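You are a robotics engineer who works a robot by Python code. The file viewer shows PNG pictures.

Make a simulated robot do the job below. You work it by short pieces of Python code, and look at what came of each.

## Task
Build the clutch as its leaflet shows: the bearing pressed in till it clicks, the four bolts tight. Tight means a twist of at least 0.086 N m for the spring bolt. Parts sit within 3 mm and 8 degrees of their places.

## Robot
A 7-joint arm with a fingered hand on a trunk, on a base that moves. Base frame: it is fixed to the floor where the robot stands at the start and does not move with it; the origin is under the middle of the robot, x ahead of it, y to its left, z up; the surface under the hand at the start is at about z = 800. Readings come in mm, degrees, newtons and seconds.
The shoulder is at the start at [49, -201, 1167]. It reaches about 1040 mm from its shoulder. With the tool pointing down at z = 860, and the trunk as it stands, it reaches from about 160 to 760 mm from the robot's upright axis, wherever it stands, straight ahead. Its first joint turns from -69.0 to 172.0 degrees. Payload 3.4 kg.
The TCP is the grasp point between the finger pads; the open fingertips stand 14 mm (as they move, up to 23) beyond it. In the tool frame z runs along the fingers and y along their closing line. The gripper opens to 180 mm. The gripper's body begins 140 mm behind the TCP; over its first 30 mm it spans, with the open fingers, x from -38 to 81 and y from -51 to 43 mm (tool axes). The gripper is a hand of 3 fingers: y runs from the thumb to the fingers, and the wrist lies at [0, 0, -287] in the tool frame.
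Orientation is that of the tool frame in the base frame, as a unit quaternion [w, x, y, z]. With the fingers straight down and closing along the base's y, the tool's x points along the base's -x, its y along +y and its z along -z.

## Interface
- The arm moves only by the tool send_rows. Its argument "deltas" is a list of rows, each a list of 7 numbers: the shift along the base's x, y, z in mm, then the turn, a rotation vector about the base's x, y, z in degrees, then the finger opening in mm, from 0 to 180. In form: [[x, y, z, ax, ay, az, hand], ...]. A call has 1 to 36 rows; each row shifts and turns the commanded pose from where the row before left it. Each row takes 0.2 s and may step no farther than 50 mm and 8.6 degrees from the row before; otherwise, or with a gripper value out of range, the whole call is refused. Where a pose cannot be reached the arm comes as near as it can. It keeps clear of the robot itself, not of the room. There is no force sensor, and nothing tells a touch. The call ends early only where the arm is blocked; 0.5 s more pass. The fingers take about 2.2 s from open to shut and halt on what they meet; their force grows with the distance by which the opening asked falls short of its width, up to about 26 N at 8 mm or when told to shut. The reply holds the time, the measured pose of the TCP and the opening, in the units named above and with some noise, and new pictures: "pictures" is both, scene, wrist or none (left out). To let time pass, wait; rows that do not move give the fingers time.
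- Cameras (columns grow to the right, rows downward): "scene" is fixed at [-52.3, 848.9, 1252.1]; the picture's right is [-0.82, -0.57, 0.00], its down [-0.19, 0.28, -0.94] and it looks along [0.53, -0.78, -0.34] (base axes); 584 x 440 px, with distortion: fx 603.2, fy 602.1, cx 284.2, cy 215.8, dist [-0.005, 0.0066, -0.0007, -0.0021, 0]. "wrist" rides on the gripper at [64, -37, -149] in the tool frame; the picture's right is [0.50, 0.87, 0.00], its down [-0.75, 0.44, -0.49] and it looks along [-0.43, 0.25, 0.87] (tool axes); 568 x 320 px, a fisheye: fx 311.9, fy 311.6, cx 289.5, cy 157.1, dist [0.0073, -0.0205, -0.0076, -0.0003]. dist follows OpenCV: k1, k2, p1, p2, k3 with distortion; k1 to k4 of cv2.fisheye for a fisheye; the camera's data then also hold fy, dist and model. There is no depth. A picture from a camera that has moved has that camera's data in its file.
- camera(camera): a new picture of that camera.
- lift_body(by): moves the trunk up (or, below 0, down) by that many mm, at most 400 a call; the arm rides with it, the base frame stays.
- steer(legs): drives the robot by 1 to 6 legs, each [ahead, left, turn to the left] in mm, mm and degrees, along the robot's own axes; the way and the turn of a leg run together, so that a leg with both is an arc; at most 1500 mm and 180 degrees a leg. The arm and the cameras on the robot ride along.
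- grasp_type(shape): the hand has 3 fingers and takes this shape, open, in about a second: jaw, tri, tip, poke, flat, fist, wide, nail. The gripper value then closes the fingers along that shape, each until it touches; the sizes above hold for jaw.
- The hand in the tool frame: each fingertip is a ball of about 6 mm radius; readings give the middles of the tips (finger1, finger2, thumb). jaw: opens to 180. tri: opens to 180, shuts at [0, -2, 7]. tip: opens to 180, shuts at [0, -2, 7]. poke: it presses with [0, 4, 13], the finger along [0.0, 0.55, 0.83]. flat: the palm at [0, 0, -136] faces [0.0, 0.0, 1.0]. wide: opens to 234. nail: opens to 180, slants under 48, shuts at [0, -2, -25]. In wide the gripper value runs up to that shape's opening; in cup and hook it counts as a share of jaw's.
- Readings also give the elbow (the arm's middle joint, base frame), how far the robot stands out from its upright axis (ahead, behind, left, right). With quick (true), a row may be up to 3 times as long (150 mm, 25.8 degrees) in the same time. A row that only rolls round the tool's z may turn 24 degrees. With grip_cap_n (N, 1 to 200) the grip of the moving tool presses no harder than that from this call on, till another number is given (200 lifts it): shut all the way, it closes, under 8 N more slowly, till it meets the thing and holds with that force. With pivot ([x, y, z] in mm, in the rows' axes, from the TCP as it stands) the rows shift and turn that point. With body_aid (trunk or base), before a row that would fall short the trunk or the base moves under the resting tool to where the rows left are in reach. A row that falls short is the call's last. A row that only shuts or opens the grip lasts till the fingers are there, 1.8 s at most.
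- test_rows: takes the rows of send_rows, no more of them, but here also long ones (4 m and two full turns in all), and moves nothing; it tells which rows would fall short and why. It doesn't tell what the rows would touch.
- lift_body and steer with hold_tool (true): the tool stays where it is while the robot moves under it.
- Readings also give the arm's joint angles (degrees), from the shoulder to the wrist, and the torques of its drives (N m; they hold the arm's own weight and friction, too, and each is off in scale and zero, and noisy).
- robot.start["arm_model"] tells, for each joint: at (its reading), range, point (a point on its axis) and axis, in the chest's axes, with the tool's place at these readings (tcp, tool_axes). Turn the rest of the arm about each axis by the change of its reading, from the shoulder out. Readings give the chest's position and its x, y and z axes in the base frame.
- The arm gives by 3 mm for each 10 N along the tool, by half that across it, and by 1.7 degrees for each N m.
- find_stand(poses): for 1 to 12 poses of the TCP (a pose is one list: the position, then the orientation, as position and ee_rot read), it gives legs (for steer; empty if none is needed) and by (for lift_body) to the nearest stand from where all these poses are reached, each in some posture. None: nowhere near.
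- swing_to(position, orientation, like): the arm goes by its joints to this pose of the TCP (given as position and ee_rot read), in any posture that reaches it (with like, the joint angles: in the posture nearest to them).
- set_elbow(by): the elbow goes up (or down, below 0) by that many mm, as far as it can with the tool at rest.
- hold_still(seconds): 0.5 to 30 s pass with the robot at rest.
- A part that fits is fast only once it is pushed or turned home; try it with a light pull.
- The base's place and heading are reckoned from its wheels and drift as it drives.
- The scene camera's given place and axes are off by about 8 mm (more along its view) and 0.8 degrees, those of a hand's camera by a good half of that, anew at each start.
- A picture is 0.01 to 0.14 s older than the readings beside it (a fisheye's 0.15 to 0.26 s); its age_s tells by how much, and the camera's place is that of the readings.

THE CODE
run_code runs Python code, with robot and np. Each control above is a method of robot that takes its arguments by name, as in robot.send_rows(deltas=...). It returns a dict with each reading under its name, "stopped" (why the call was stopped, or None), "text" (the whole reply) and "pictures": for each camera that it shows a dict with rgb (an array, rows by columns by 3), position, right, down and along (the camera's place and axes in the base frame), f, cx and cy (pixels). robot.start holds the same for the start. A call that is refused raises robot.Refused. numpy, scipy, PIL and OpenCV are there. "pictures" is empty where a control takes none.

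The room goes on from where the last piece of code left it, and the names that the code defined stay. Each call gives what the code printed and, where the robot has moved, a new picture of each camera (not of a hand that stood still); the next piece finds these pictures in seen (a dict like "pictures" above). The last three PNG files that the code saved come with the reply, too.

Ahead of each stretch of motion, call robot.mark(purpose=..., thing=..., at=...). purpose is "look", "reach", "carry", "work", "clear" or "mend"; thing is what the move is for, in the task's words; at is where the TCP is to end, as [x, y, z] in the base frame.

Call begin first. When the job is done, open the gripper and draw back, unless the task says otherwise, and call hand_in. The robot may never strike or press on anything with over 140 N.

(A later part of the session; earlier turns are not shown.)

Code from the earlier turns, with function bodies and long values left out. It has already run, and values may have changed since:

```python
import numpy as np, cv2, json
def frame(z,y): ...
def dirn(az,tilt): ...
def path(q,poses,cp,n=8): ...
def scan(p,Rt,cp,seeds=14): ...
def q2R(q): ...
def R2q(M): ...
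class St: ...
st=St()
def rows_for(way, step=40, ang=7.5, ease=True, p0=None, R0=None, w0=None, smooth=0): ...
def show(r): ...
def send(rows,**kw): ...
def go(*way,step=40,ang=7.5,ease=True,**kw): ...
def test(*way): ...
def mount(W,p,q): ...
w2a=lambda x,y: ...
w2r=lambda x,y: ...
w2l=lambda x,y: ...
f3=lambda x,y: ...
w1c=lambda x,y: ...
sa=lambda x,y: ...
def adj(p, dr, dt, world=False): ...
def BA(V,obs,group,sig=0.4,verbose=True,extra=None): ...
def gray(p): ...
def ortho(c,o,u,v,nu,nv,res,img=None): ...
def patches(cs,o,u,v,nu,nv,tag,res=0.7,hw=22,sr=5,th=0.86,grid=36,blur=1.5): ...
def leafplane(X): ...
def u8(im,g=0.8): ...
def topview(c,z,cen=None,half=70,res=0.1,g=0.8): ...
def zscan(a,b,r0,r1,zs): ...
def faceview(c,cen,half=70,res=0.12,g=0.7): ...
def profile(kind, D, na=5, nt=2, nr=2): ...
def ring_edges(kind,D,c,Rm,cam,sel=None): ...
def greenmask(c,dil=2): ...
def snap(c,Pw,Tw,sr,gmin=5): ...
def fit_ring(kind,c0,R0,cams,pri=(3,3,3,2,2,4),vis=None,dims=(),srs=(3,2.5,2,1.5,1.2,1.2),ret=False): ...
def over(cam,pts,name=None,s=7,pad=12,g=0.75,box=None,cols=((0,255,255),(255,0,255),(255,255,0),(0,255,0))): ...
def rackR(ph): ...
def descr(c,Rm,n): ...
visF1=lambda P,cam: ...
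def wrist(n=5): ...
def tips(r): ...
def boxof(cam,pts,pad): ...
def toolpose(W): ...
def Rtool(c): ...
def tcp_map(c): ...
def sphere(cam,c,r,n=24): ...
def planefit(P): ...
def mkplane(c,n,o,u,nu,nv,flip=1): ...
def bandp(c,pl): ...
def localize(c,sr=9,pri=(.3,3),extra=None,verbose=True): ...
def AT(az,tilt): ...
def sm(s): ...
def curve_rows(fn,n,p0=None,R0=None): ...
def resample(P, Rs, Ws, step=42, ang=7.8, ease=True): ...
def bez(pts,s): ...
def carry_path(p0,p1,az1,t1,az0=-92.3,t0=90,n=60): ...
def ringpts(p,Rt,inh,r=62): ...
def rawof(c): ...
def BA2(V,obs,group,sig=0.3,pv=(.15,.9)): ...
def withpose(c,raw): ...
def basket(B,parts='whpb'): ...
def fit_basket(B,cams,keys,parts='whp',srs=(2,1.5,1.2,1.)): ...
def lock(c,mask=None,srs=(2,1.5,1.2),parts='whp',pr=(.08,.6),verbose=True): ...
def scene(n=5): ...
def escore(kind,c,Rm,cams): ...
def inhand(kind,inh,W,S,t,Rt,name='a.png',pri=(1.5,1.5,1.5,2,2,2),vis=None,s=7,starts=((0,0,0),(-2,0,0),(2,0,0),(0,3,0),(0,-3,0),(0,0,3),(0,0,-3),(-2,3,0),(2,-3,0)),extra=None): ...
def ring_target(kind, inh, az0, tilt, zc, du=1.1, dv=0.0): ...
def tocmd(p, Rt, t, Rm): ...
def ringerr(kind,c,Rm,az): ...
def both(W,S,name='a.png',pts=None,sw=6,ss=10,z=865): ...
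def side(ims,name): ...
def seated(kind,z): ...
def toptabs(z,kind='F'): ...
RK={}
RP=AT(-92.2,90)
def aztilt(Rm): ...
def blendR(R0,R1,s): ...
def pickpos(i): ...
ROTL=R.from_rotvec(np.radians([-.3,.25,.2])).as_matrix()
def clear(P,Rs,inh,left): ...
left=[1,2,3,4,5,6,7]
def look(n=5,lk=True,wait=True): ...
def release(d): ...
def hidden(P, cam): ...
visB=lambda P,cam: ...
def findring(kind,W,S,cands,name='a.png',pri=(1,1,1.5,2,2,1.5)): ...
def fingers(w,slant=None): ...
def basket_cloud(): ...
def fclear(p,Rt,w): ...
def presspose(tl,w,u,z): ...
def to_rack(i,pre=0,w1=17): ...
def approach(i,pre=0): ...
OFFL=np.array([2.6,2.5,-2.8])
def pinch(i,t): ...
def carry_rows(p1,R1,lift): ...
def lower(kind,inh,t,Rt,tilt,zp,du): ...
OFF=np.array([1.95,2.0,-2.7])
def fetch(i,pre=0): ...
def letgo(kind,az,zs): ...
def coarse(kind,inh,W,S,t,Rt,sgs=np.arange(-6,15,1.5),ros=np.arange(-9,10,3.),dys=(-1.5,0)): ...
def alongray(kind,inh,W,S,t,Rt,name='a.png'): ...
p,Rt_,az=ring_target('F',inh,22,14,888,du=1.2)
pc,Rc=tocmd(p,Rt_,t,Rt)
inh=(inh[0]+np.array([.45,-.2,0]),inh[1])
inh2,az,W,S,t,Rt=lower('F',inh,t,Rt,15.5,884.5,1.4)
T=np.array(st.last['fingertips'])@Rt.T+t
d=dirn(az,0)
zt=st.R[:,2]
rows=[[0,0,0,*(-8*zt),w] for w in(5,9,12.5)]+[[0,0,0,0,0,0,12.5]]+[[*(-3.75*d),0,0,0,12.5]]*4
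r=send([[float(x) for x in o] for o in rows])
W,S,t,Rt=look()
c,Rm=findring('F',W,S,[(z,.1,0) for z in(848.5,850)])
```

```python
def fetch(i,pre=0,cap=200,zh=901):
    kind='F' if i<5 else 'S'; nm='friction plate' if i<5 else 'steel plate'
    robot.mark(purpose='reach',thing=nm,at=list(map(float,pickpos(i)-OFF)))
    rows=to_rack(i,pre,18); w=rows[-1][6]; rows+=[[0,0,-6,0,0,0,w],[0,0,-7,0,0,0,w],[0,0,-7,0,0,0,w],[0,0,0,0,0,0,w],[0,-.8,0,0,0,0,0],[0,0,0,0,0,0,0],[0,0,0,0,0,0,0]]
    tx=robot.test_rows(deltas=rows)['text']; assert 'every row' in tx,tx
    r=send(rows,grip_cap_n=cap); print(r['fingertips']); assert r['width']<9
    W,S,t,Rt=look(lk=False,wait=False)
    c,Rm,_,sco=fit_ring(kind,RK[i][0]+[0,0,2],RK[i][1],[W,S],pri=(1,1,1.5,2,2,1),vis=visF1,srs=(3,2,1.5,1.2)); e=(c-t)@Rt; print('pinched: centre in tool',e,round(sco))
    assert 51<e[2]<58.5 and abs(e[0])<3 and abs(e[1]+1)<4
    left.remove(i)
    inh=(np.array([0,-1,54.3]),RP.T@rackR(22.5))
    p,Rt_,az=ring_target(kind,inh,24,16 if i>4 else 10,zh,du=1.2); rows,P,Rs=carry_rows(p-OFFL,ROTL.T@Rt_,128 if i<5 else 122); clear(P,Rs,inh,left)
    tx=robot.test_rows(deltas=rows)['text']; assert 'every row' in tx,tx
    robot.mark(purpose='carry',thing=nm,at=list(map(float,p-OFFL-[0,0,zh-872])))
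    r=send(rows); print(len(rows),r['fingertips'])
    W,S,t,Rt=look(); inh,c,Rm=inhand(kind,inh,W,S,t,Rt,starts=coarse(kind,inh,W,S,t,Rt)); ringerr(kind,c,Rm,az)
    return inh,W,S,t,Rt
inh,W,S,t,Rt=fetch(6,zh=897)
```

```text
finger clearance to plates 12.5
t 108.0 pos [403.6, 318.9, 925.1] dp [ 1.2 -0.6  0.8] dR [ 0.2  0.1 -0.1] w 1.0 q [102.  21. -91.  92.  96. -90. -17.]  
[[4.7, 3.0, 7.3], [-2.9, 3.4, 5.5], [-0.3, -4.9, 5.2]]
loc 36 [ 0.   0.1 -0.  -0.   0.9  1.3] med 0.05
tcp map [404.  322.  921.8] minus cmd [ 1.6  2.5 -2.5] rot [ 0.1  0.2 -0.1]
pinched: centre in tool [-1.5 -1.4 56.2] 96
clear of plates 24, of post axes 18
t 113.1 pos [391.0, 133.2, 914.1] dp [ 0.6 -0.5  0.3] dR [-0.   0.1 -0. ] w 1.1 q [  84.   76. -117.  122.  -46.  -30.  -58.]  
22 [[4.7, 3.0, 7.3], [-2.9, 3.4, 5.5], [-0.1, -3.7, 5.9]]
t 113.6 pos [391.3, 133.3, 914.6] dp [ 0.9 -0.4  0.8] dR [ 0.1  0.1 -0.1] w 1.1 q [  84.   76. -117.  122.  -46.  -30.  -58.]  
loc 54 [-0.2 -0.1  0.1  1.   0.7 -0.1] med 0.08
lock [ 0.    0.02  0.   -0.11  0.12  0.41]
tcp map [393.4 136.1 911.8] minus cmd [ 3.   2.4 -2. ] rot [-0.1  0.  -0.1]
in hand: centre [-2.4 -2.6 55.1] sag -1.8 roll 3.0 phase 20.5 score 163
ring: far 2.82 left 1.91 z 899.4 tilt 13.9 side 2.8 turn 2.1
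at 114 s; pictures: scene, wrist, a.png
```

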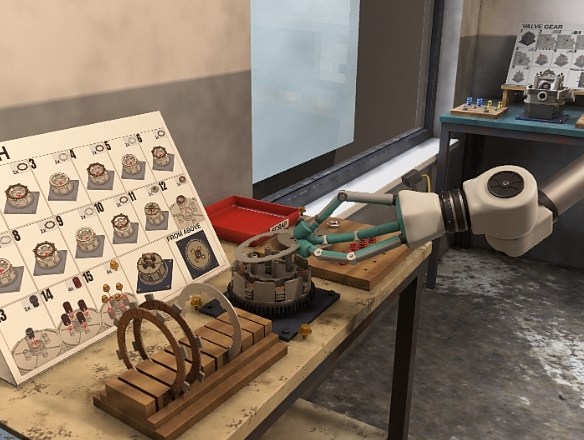

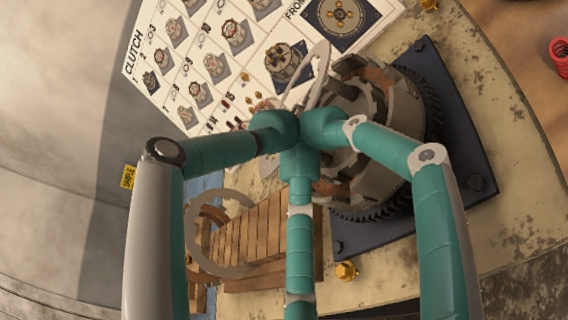

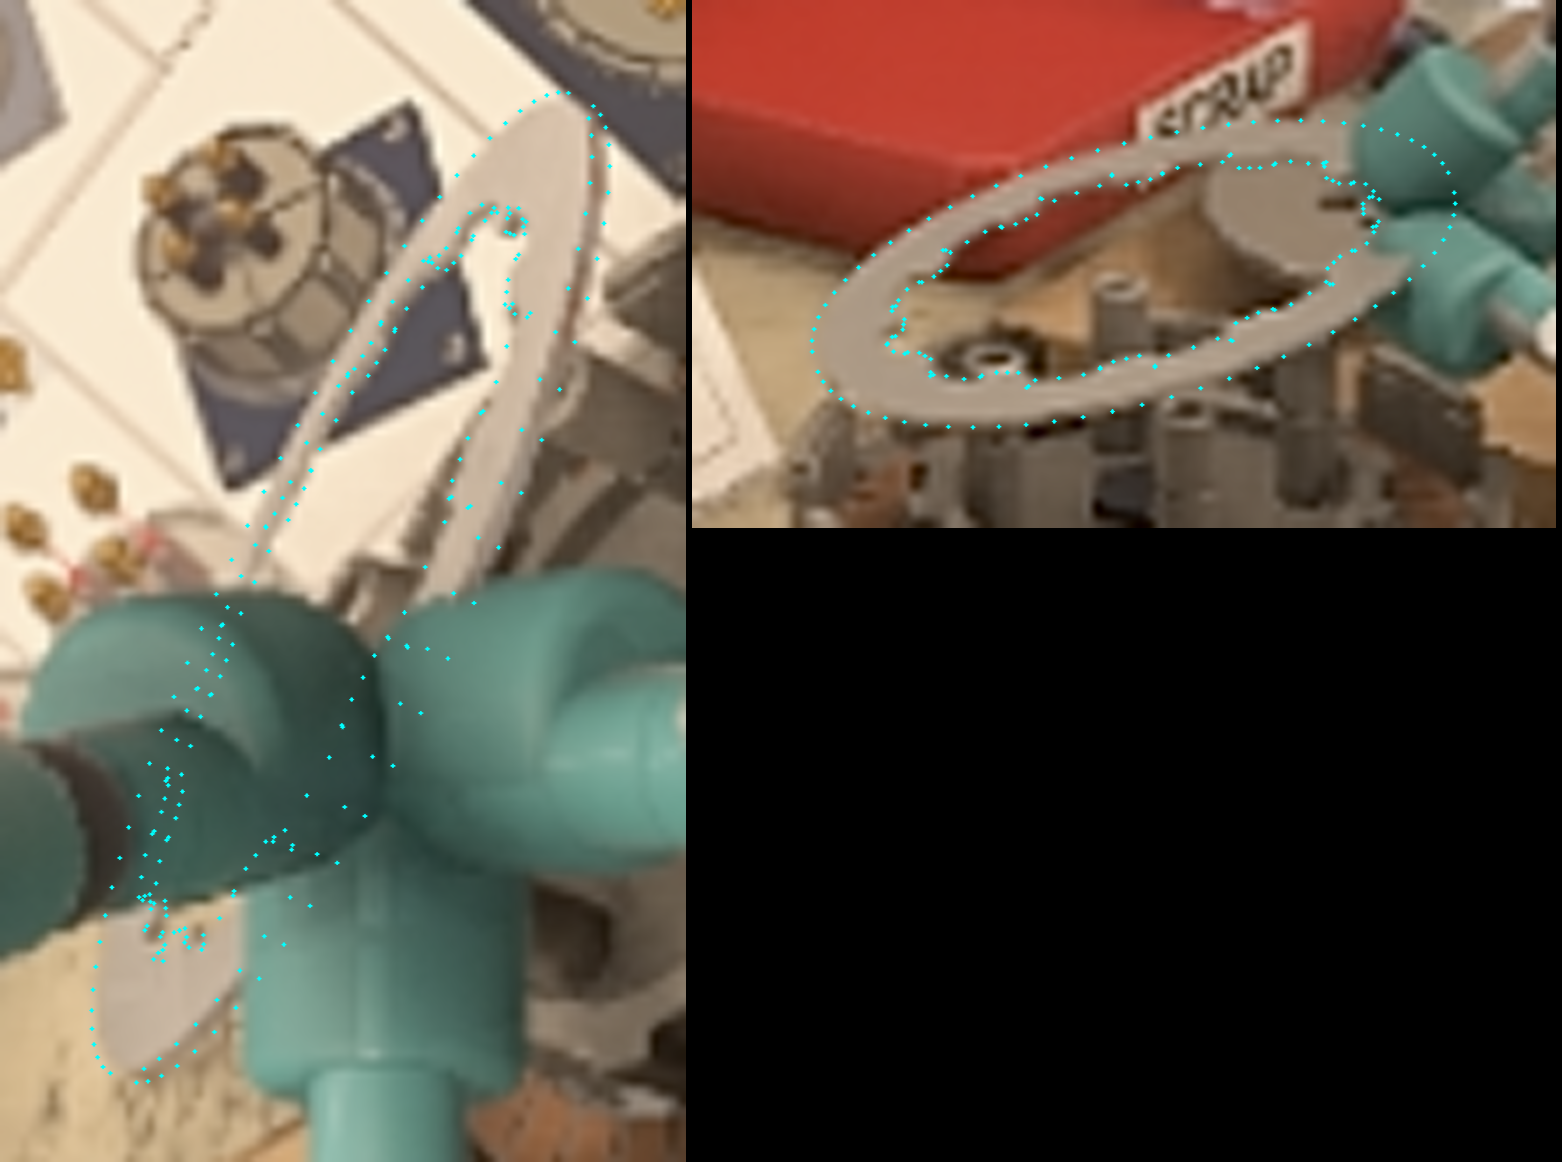

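```python
inh2,az,W,S,t,Rt=lower('S',inh,t,Rt,15.3,880.7,1.5)
```

```text
t 115.0 pos [389.6, 131.4, 886.3] dp [ 0.1 -1.6  2.7] dR [ 0.3  0.3 -0.2] w 1.1 q [  81.   74. -117.  121.  -46.  -34.  -55.]  
[[4.7, 3.0, 7.3], [-2.9, 3.4, 5.5], [-0.1, -3.7, 5.9]]
t 115.5 pos [389.5, 131.7, 886.4] dp [ 0.  -1.3  2.8] dR [ 0.3  0.3 -0.2] w 1.1 q [  81.   74. -117.  121.  -46.  -34.  -55.]  
loc 54 [-0.2 -0.  -0.  -0.8 -0.5  0.4] med 0.09
lock [-0.01 -0.01  0.    0.02 -0.06 -0.14]
tcp map [392.1 135.  882.5] minus cmd [ 2.6  2.  -1.1] rot [-0.1  0.2 -0.2]
in hand: centre [-2.4 -2.5 55.1] sag -1.8 roll 2.9 phase 19.7 score 156
ring: far 0.89 left -0.30 z 868.7 tilt 15.5 side -0.2 turn 0.7
ring: far 0.95 left -0.23 z 868.7 tilt 15.5 side -0.2 turn -0.1
at 116 s; pictures: scene, wrist, a.png
```

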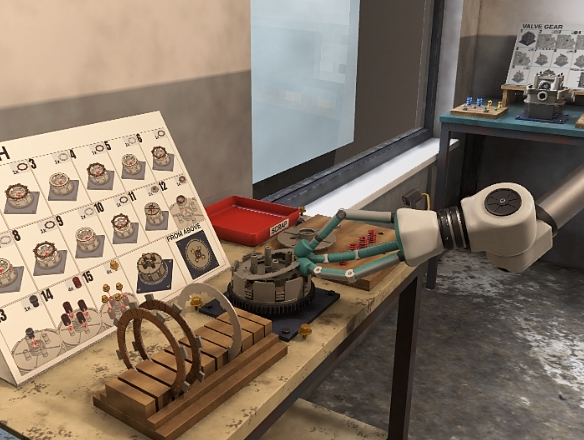

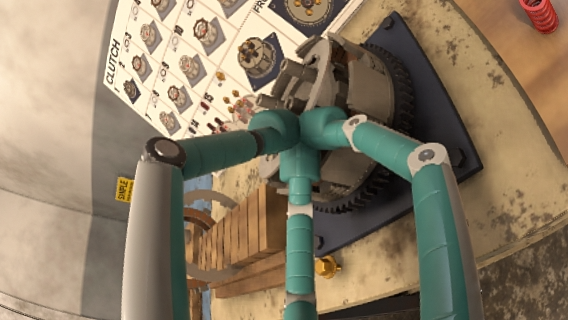

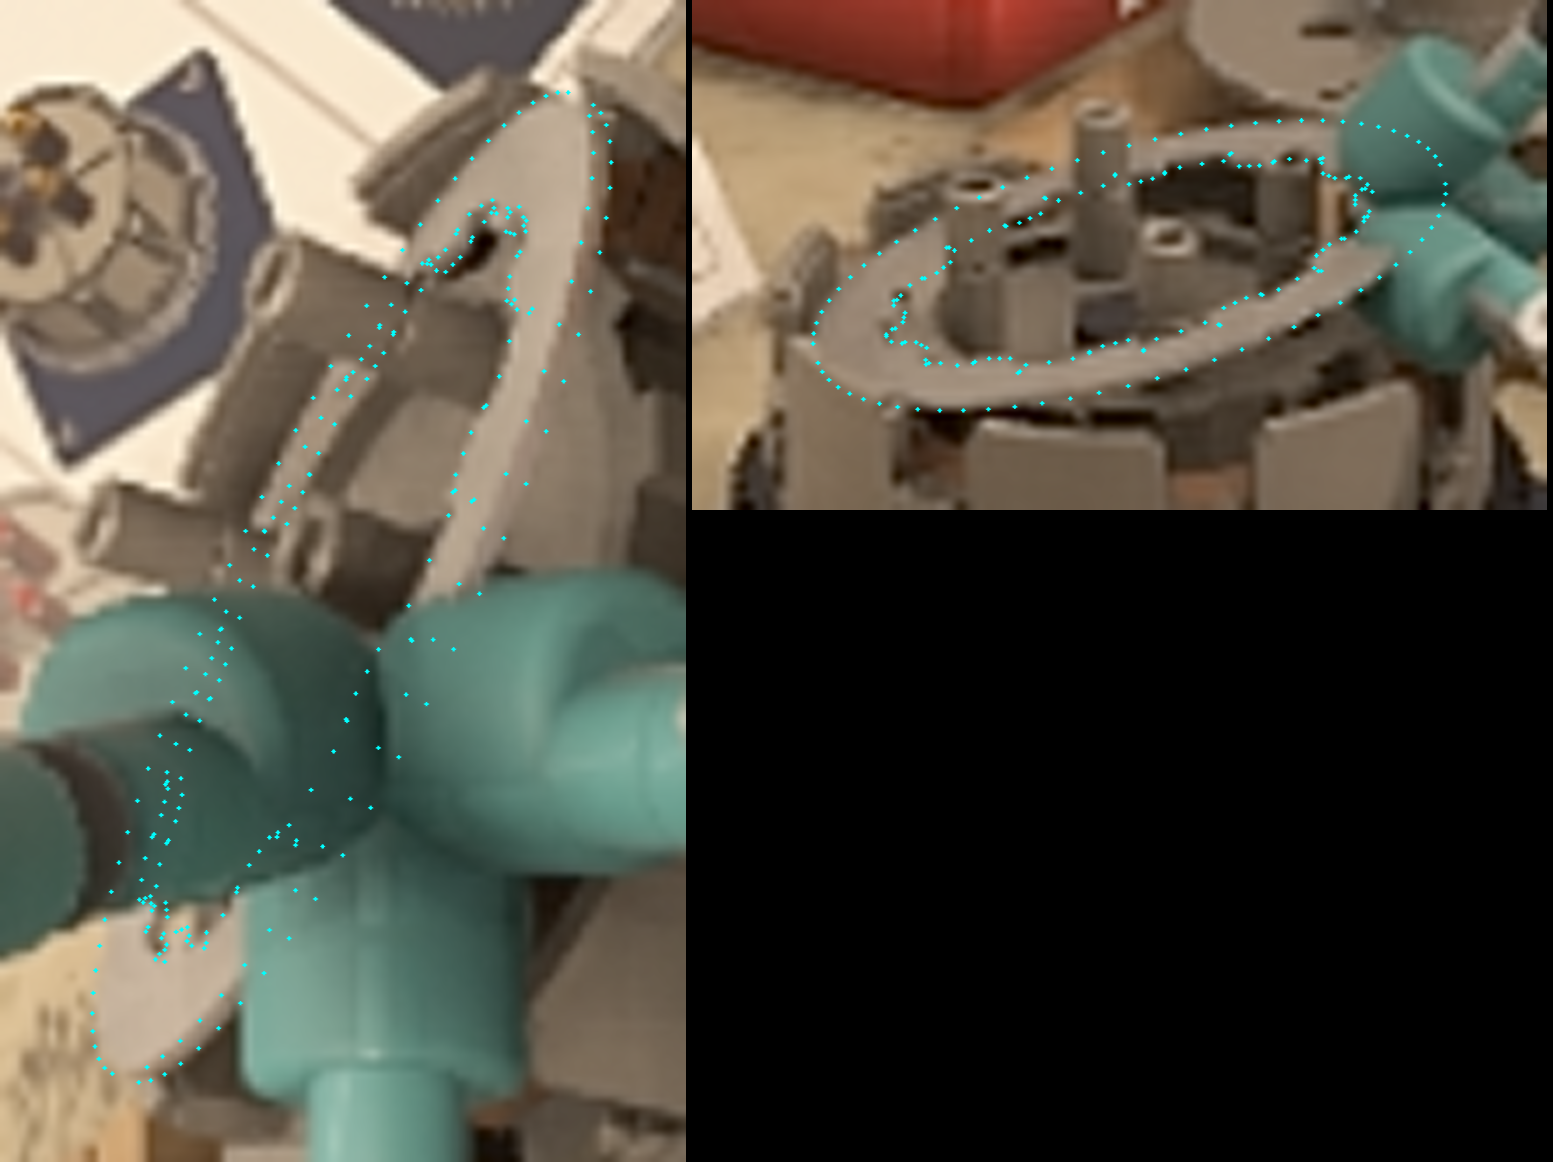

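```python
W,S,t,Rt=letgo('S',az,851.5)
```

```text
t 117.9 pos [376.4, 126.2, 886.0] dp [-0.2 -1.5  2.4] dR [ 0.3  0.3 -0.2] w 11.6 q [  80.   76. -117.  123.  -47.  -34.  -55.]  
[[10.0, 6.6, 7.7], [-10.6, 5.9, 7.1], [-0.1, -12.6, 7.0]]
t 118.4 pos [376.3, 126.2, 886.0] dp [-0.3 -1.5  2.4] dR [ 0.3  0.3 -0.2] w 11.6 q [  80.   76. -117.  123.  -47.  -34.  -55.]  
loc 49 [-0.3  0.   0.  -0.5  1.4  1.6] med 0.07
lock [-0.   -0.01 -0.    0.27 -0.18 -0.41]
tcp map [378.5 130.  882.4] minus cmd [ 2.   2.3 -1.2] rot [-0.1  0.2 -0.2]
ring: far 0.03 left -0.13 z 850.5 tilt 0.4 side -0.1 turn -0.5
score 51
at 118 s; pictures: scene, wrist, a.png
```

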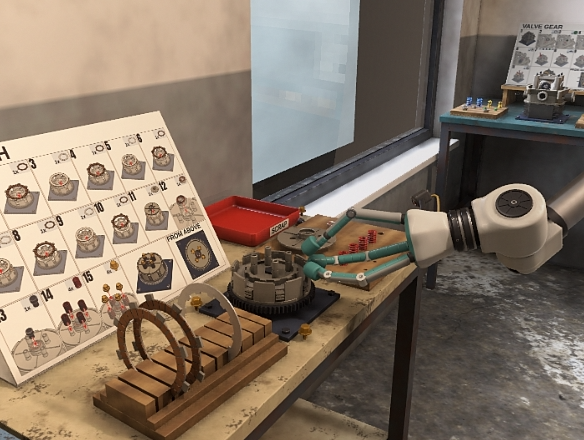

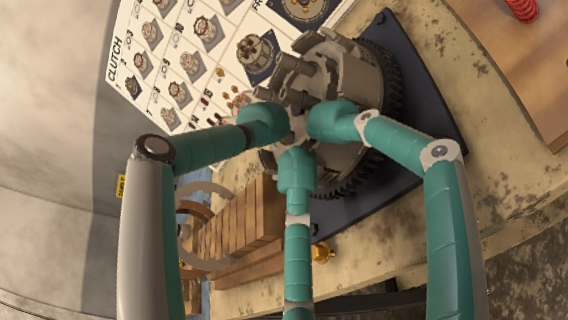

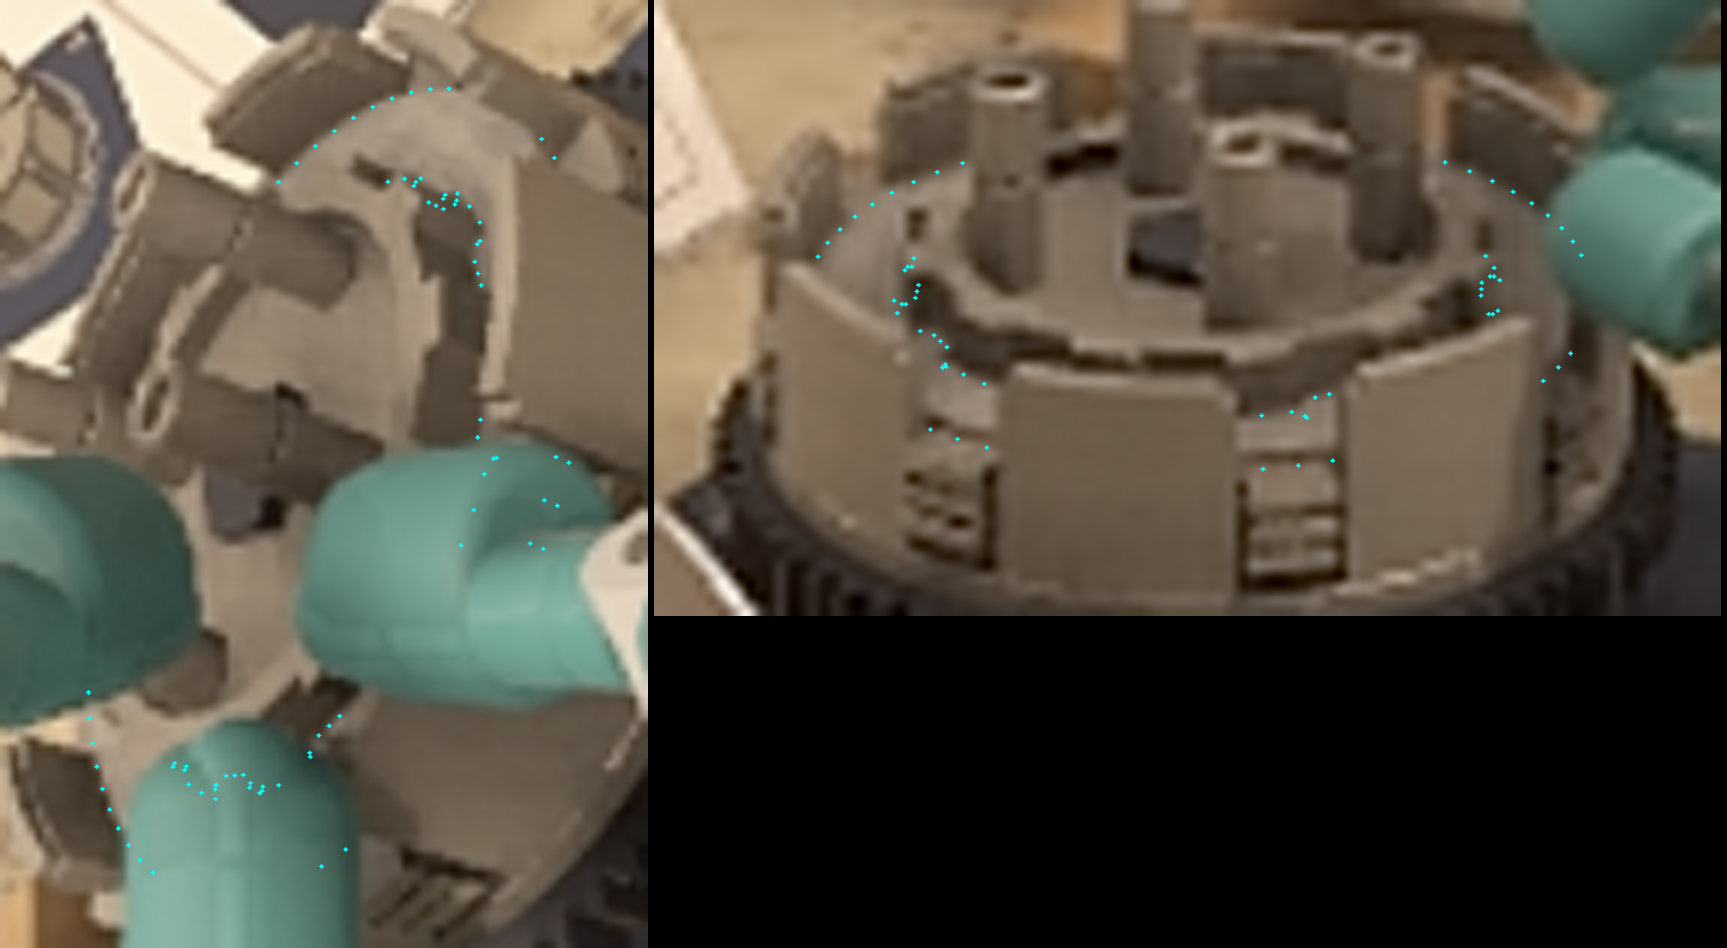

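```python
import inspect
inh,W,S,t,Rt=fetch(2,pre=0,cap=12,zh=901)
```

```text
finger clearance to plates 7.1
t 124.8 pos [405.6, 414.3, 932.5] dp [-0.5 -0.9  2.8] dR [ 0.1  0.1 -0.1] w 1.4 q [102.   8. -92.  81.  97. -90. -15.]  
[[3.2, 3.3, 6.2], [-2.6, 4.4, 6.0], [0.3, -7.1, 6.8]]
loc 49 [-0.1 -0.  -0.   0.   1.3 -0.1] med 0.07
tcp map [407.5 418.1 927.8] minus cmd [ 1.4  2.9 -1.9] rot [ 0.   0.1 -0.1]
pinched: centre in tool [-1.7 -1.5 55.9] 143
clear of plates 24, of post axes 23
t 130.1 pos [388.9, 130.7, 911.3] dp [-0.4 -2.6 -0.9] dR [ 0.   0.7 -0. ] w 2.0 q [  84.   75. -119.  119.  -60.  -34.  -45.]  
23 [[1.7, 3.0, 6.0], [-1.7, 3.8, 6.2], [0.3, -7.1, 6.8]]
t 130.6 pos [388.8, 130.9, 911.8] dp [-0.5 -2.4 -0.4] dR [ 0.   0.1 -0.2] w 2.0 q [  83.   75. -119.  119.  -61.  -35.  -44.]  
loc 50 [-0.2 -0.2 -0.   0.7  2.2  0.7] med 0.07
lock [ 0.01  0.01 -0.    0.07  0.1   0.11]
tcp map [390.9 135.4 910.2] minus cmd [ 1.6  2.1 -2. ] rot [-0.3  0.  -0.2]
in hand: centre [-1.7  2.8 55.8] sag 5.6 roll 1.0 phase 22.1 score 222
ring: far 1.08 left 1.34 z 898.0 tilt 15.4 side 1.0 turn 0.3
at 131 s; pictures: scene, wrist, a.png
```

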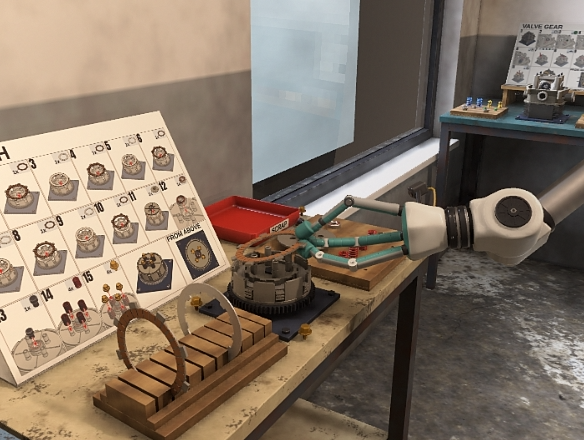

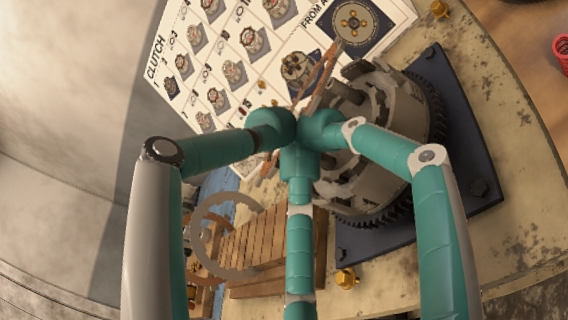

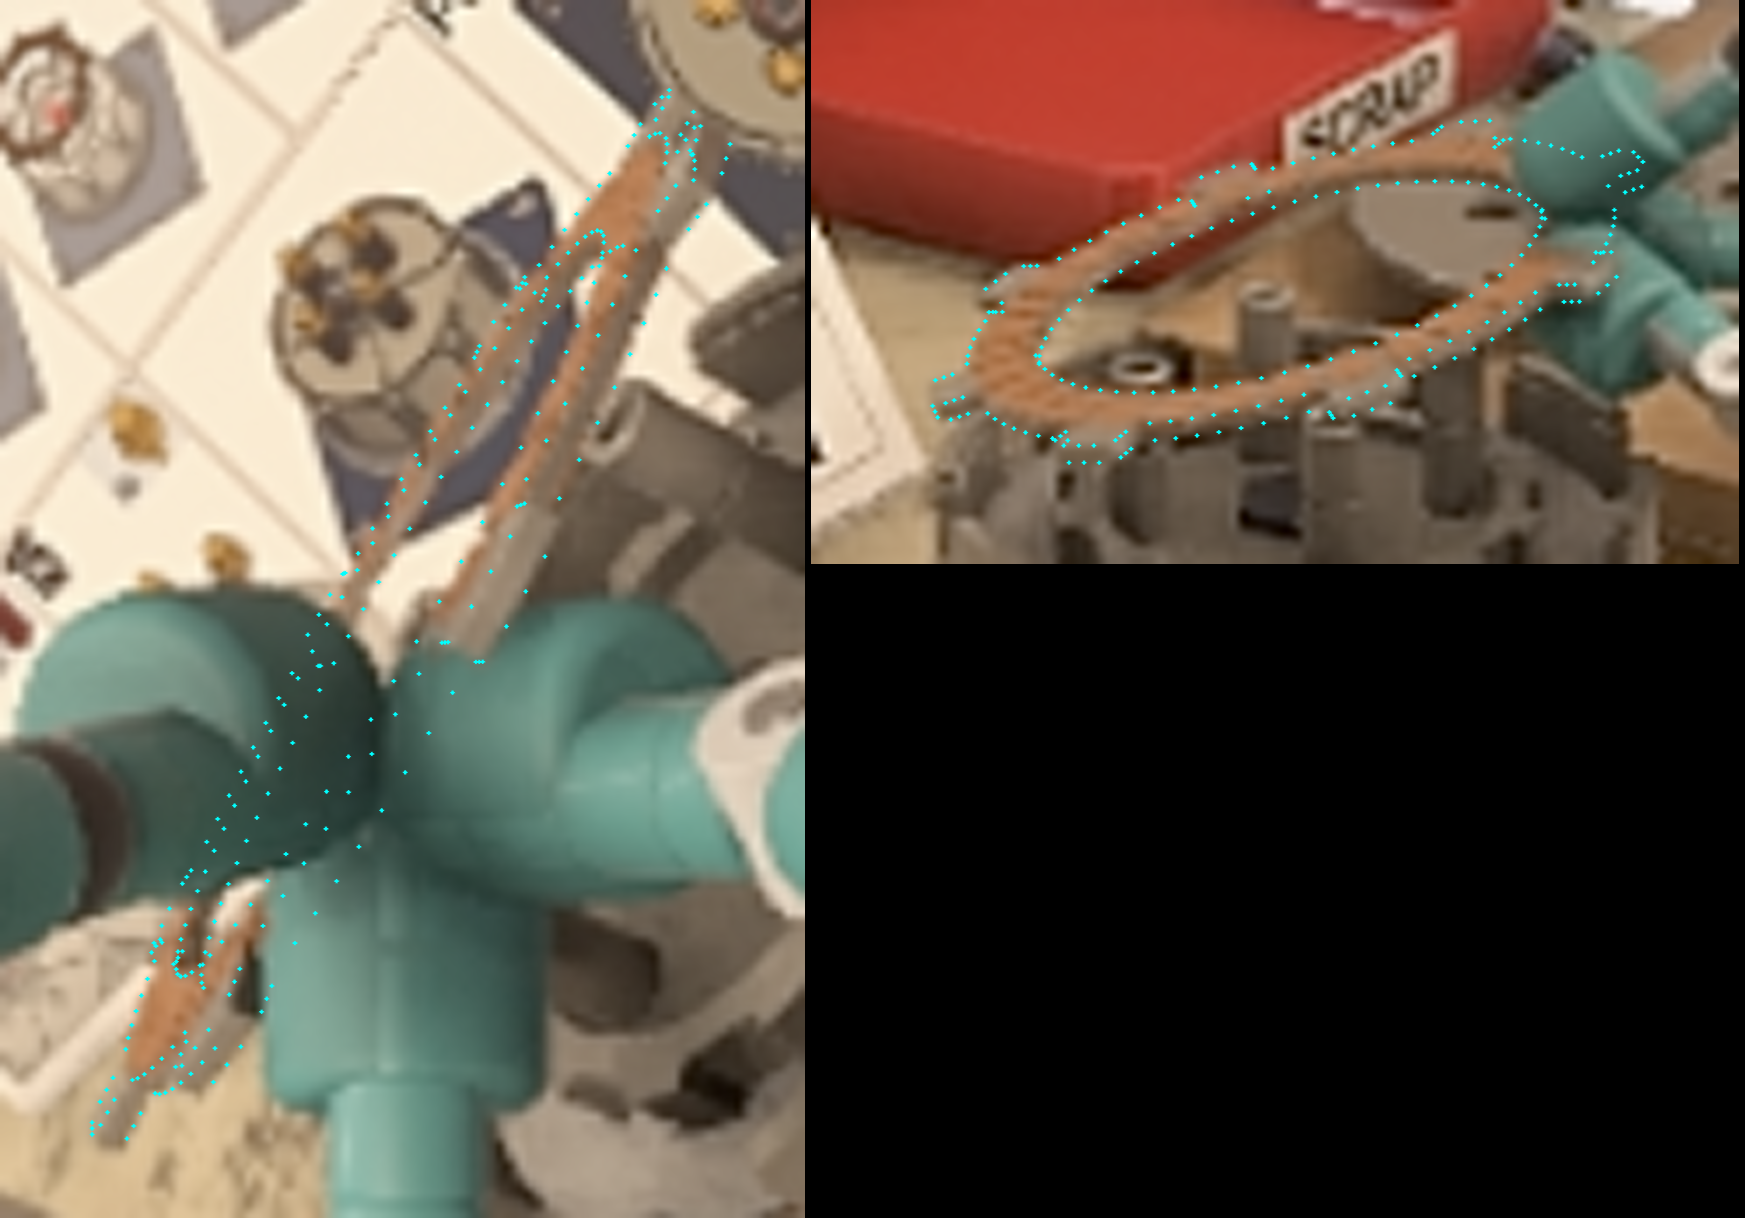

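```python
inh2,az,W,S,t,Rt=lower('F',inh,t,Rt,14,882.5,1.2)
```

```text
t 131.8 pos [390.9, 129.8, 885.3] dp [ 1.3 -2.3  1.5] dR [ 0.   0.1 -0.2] w 2.0 q [  79.   72. -118.  115.  -67.  -38.  -38.]  
[[1.7, 3.0, 6.0], [-1.7, 3.8, 6.2], [0.3, -7.1, 6.8]]
t 132.3 pos [390.8, 129.9, 885.2] dp [ 1.2 -2.2  1.4] dR [ 0.1  0.2 -0.1] w 2.0 q [  79.   72. -118.  115.  -67.  -38.  -38.]  
loc 48 [-0.3  0.  -0.1 -2.   1.   1.3] med 0.09
lock [-0.01 -0.01  0.    0.34  0.33 -0.39]
tcp map [392.3 134.7 883. ] minus cmd [ 2.7  2.6 -0.7] rot [-0.2  0.2 -0.2]
in hand: centre [-1.8  3.  56.1] sag 5.7 roll 1.1 phase 21.7 score 196
ring: far 2.61 left 0.19 z 871.7 tilt 14.2 side -0.1 turn 0.4
ring: far 2.34 left 0.03 z 872.0 tilt 14.2 side -0.2 turn 0.0
at 132 s; pictures: scene, wrist, a.png
```

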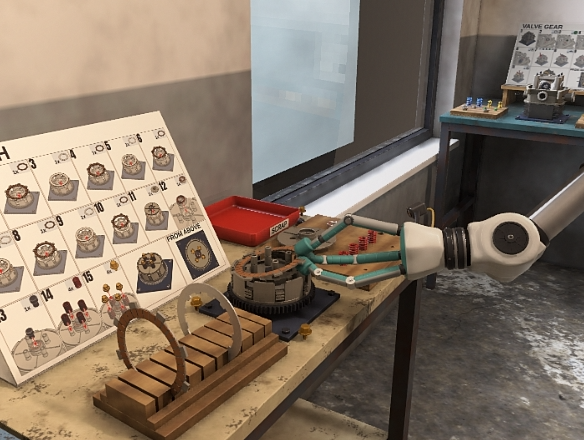

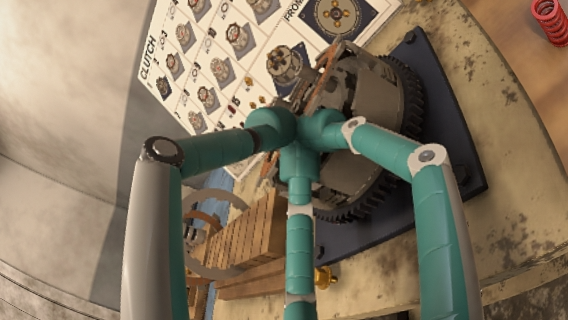

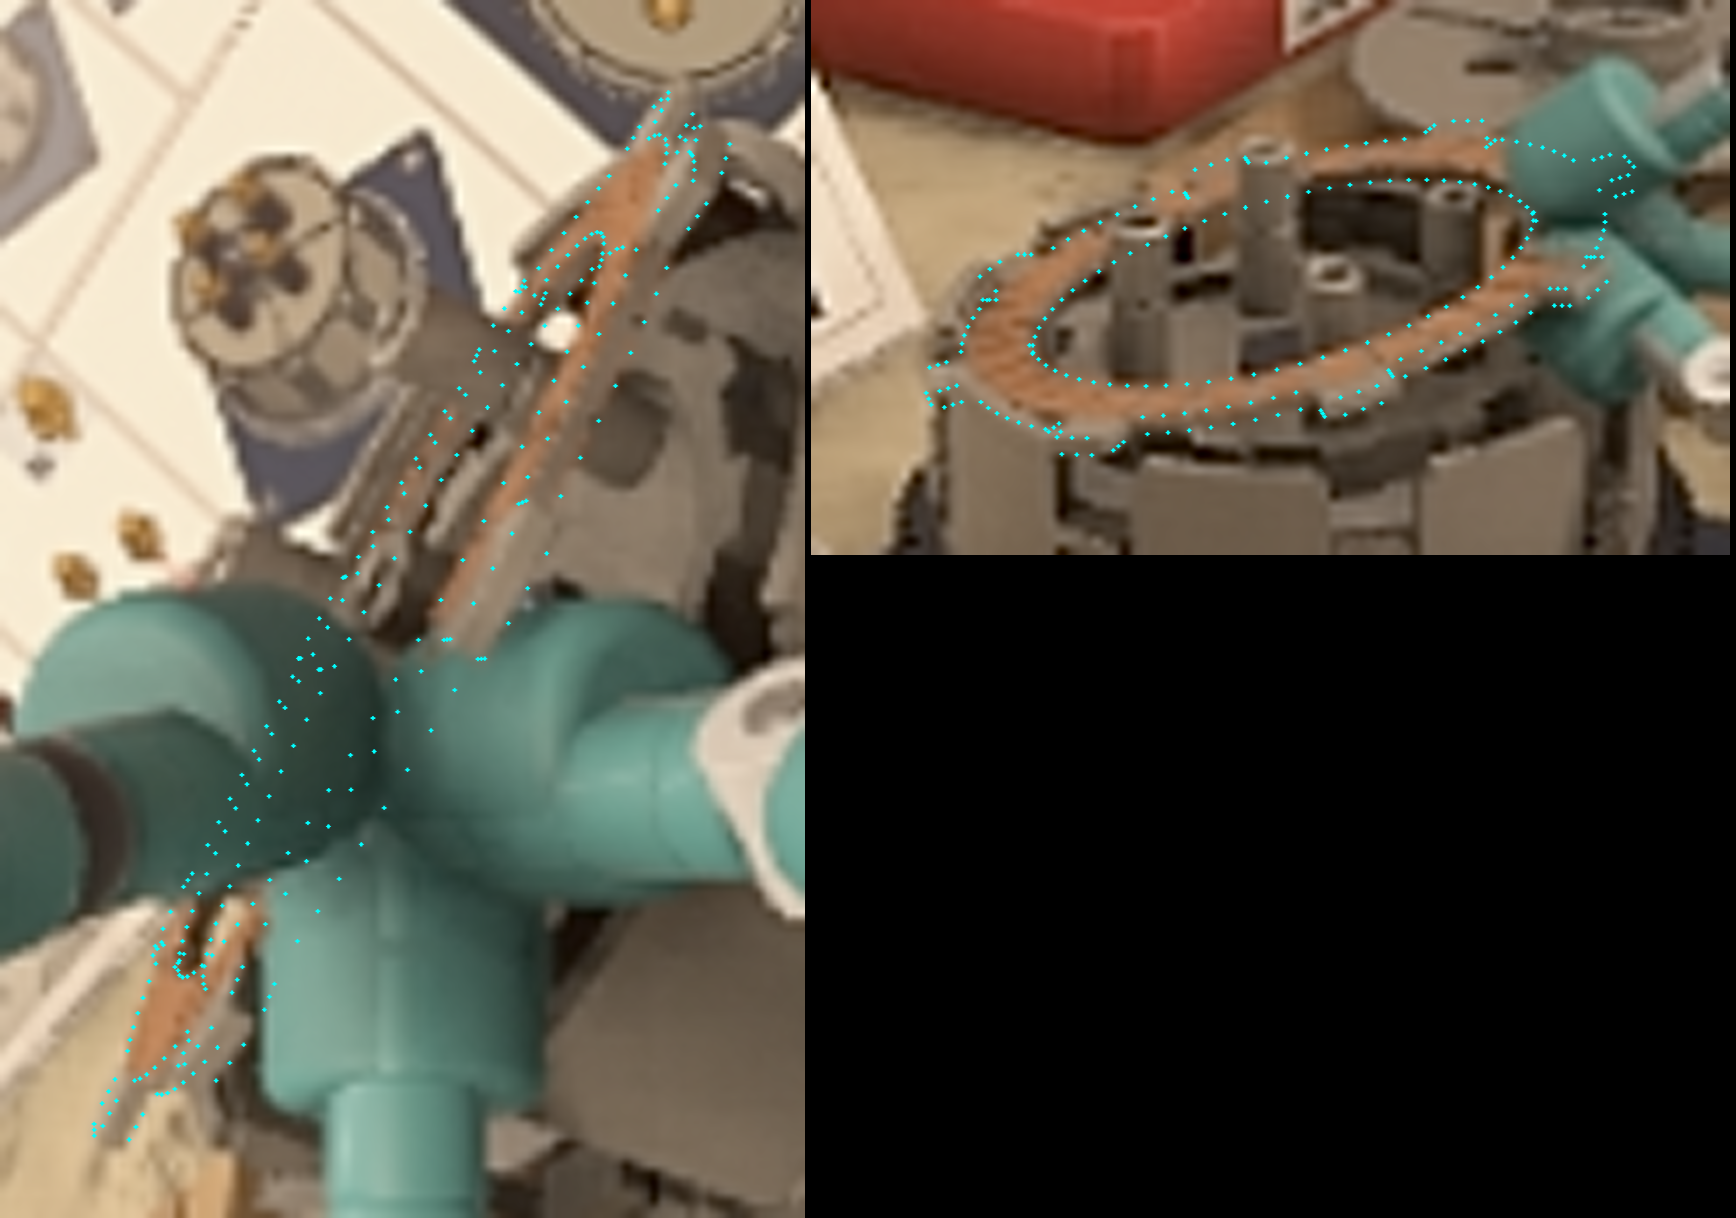

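```python
W,S,t,Rt=letgo('F',az,853.7)
```

```text
t 134.7 pos [377.1, 125.3, 884.3] dp [ 0.3 -1.2  0.5] dR [ 0.1  0.2 -0.1] w 11.1 q [  79.   74. -119.  116.  -68.  -38.  -37.]  
[[9.0, 6.0, 6.3], [-8.5, 5.6, 7.0], [0.3, -12.2, 6.6]]
t 135.2 pos [377.1, 125.1, 884.2] dp [ 0.3 -1.4  0.4] dR [ 0.1  0.2 -0.1] w 12.6 q [  79.   74. -119.  116.  -68.  -38.  -37.]  
loc 47 [-0.3  0.1 -0.  -1.7  0.7  2.1] med 0.09
lock [-0.    0.   -0.01  0.29 -0.04 -0.45]
tcp map [379.1 129.1 882.7] minus cmd [ 2.3  2.6 -1.1] rot [-0.2  0.2 -0.2]
ring: far 0.48 left 0.14 z 853.1 tilt 0.1 side -0.5 turn 0.5
score 78
at 135 s; pictures: scene, wrist, a.png
```

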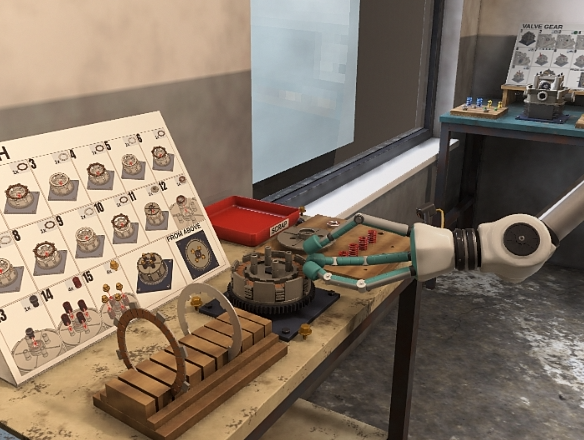

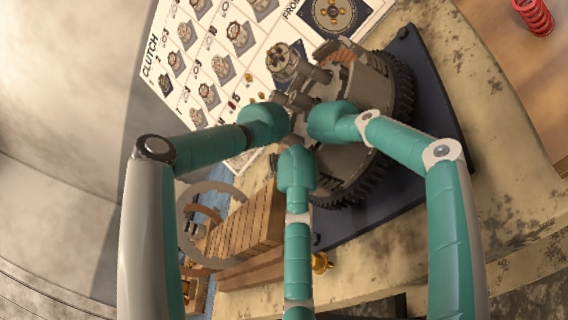

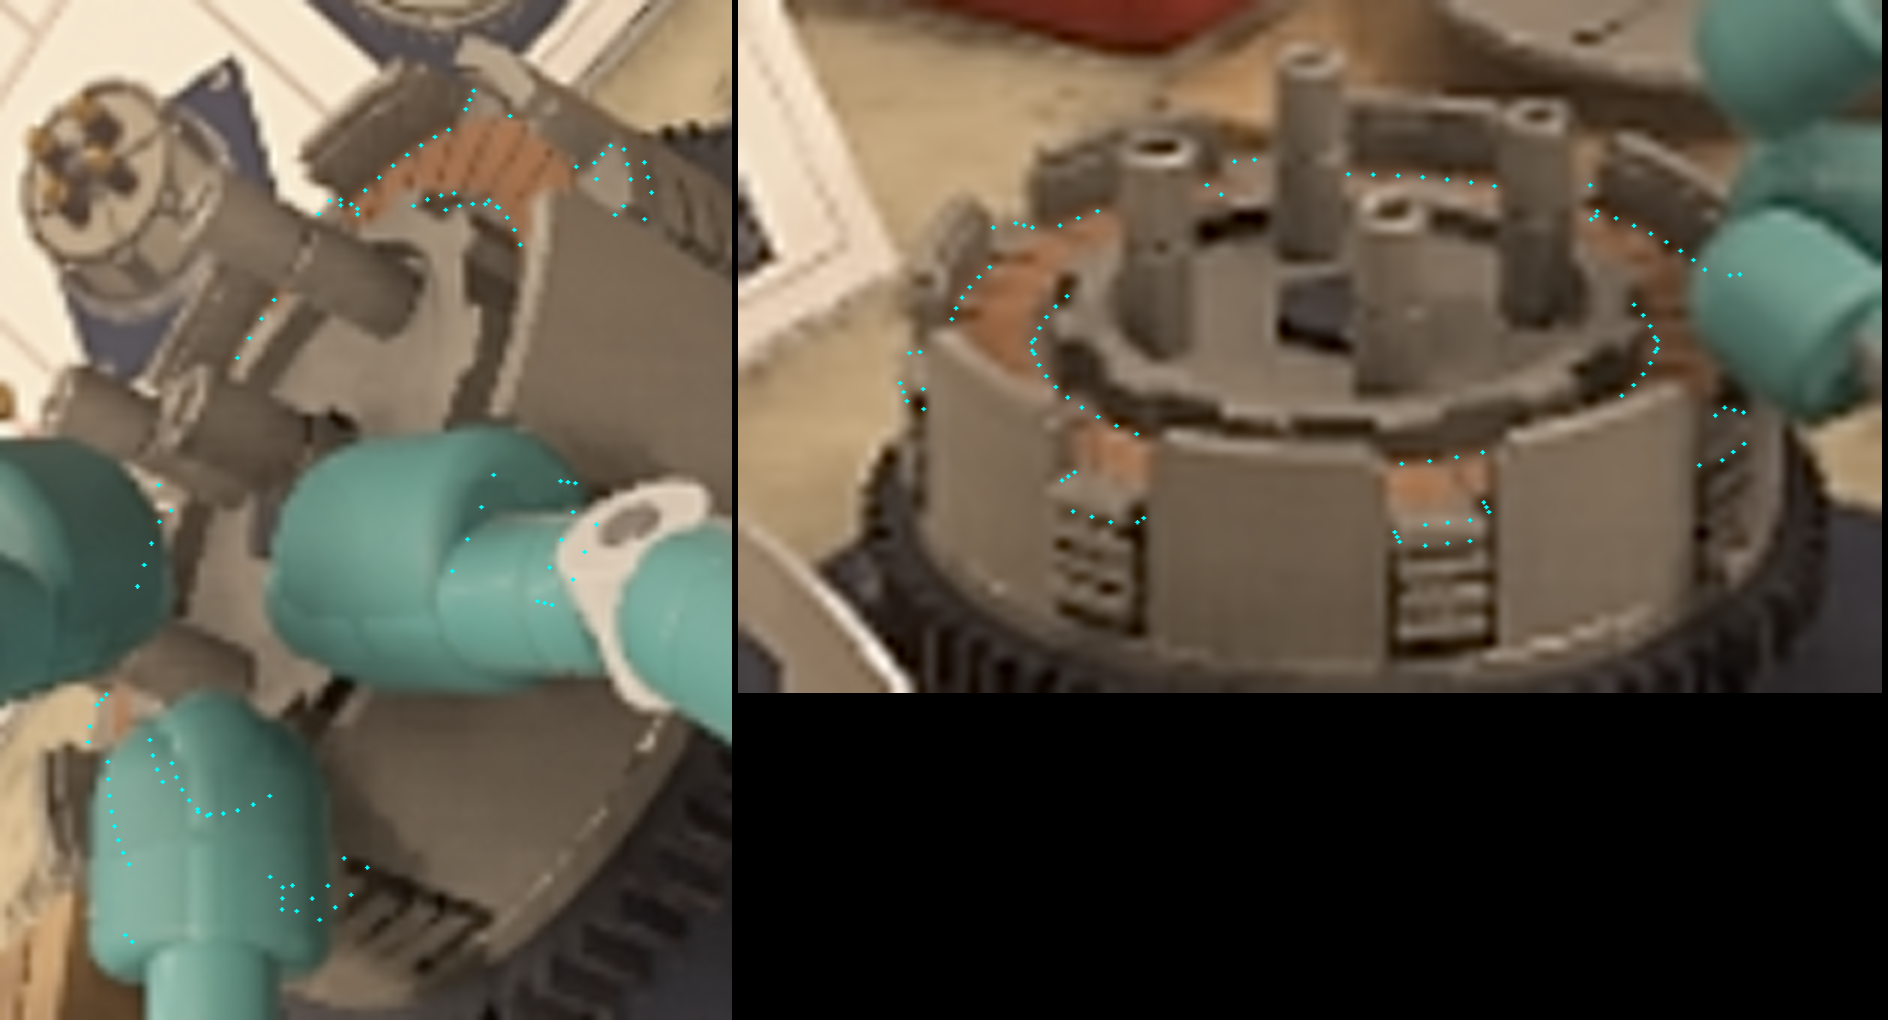

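```python
inh,W,S,t,Rt=fetch(5,pre=0,cap=200,zh=899)
```

```text
finger clearance to plates 12.5
t 141.6 pos [403.0, 343.8, 926.3] dp [-0.2  0.5  1.9] dR [0.1 0.1 0. ] w 1.2 q [102.  18. -92.  90.  97. -90. -16.]  
[[2.8, 4.0, 6.6], [-4.4, 4.2, 6.0], [0.5, -4.5, 5.6]]
loc 29 [-0.1  0.1  0.1 -0.3  0.5  0.4] med 0.05
tcp map [404.8 345.8 923.1] minus cmd [ 1.6  2.5 -1.3] rot [0.1 0.3 0. ]
pinched: centre in tool [-1.1 -1.1 57. ] 90
clear of plates 96, of post axes 19
t 146.7 pos [390.7, 131.5, 915.1] dp [ 0.3 -2.2 -0.7] dR [-0.1  0.3 -0.2] w 0.9 q [  86.   76. -118.  123.  -46.  -30.  -58.]  
22 [[1.6, 4.2, 5.7], [-4.1, 1.9, 6.8], [0.3, -3.5, 5.9]]
t 147.2 pos [391.1, 131.6, 915.6] dp [ 0.7 -2.1 -0.2] dR [-0.1  0.3 -0.2] w 0.9 q [  86.   76. -118.  123.  -46.  -30.  -58.]  
loc 59 [-0.2 -0.  -0.  -0.2  1.3  0.5] med 0.08
lock [ 0.01 -0.01  0.01 -0.02  0.07  0.16]
tcp map [392.7 135.9 914.1] minus cmd [ 2.4  2.2 -1.7] rot [-0.3  0.1 -0. ]
in hand: centre [-0.1 -2.4 56.5] sag -2.1 roll -5.9 phase 23.3 score 166
ring: far 3.40 left -0.37 z 900.9 tilt 13.7 side -5.9 turn -1.9
at 147 s; pictures: scene, wrist, a.png
```

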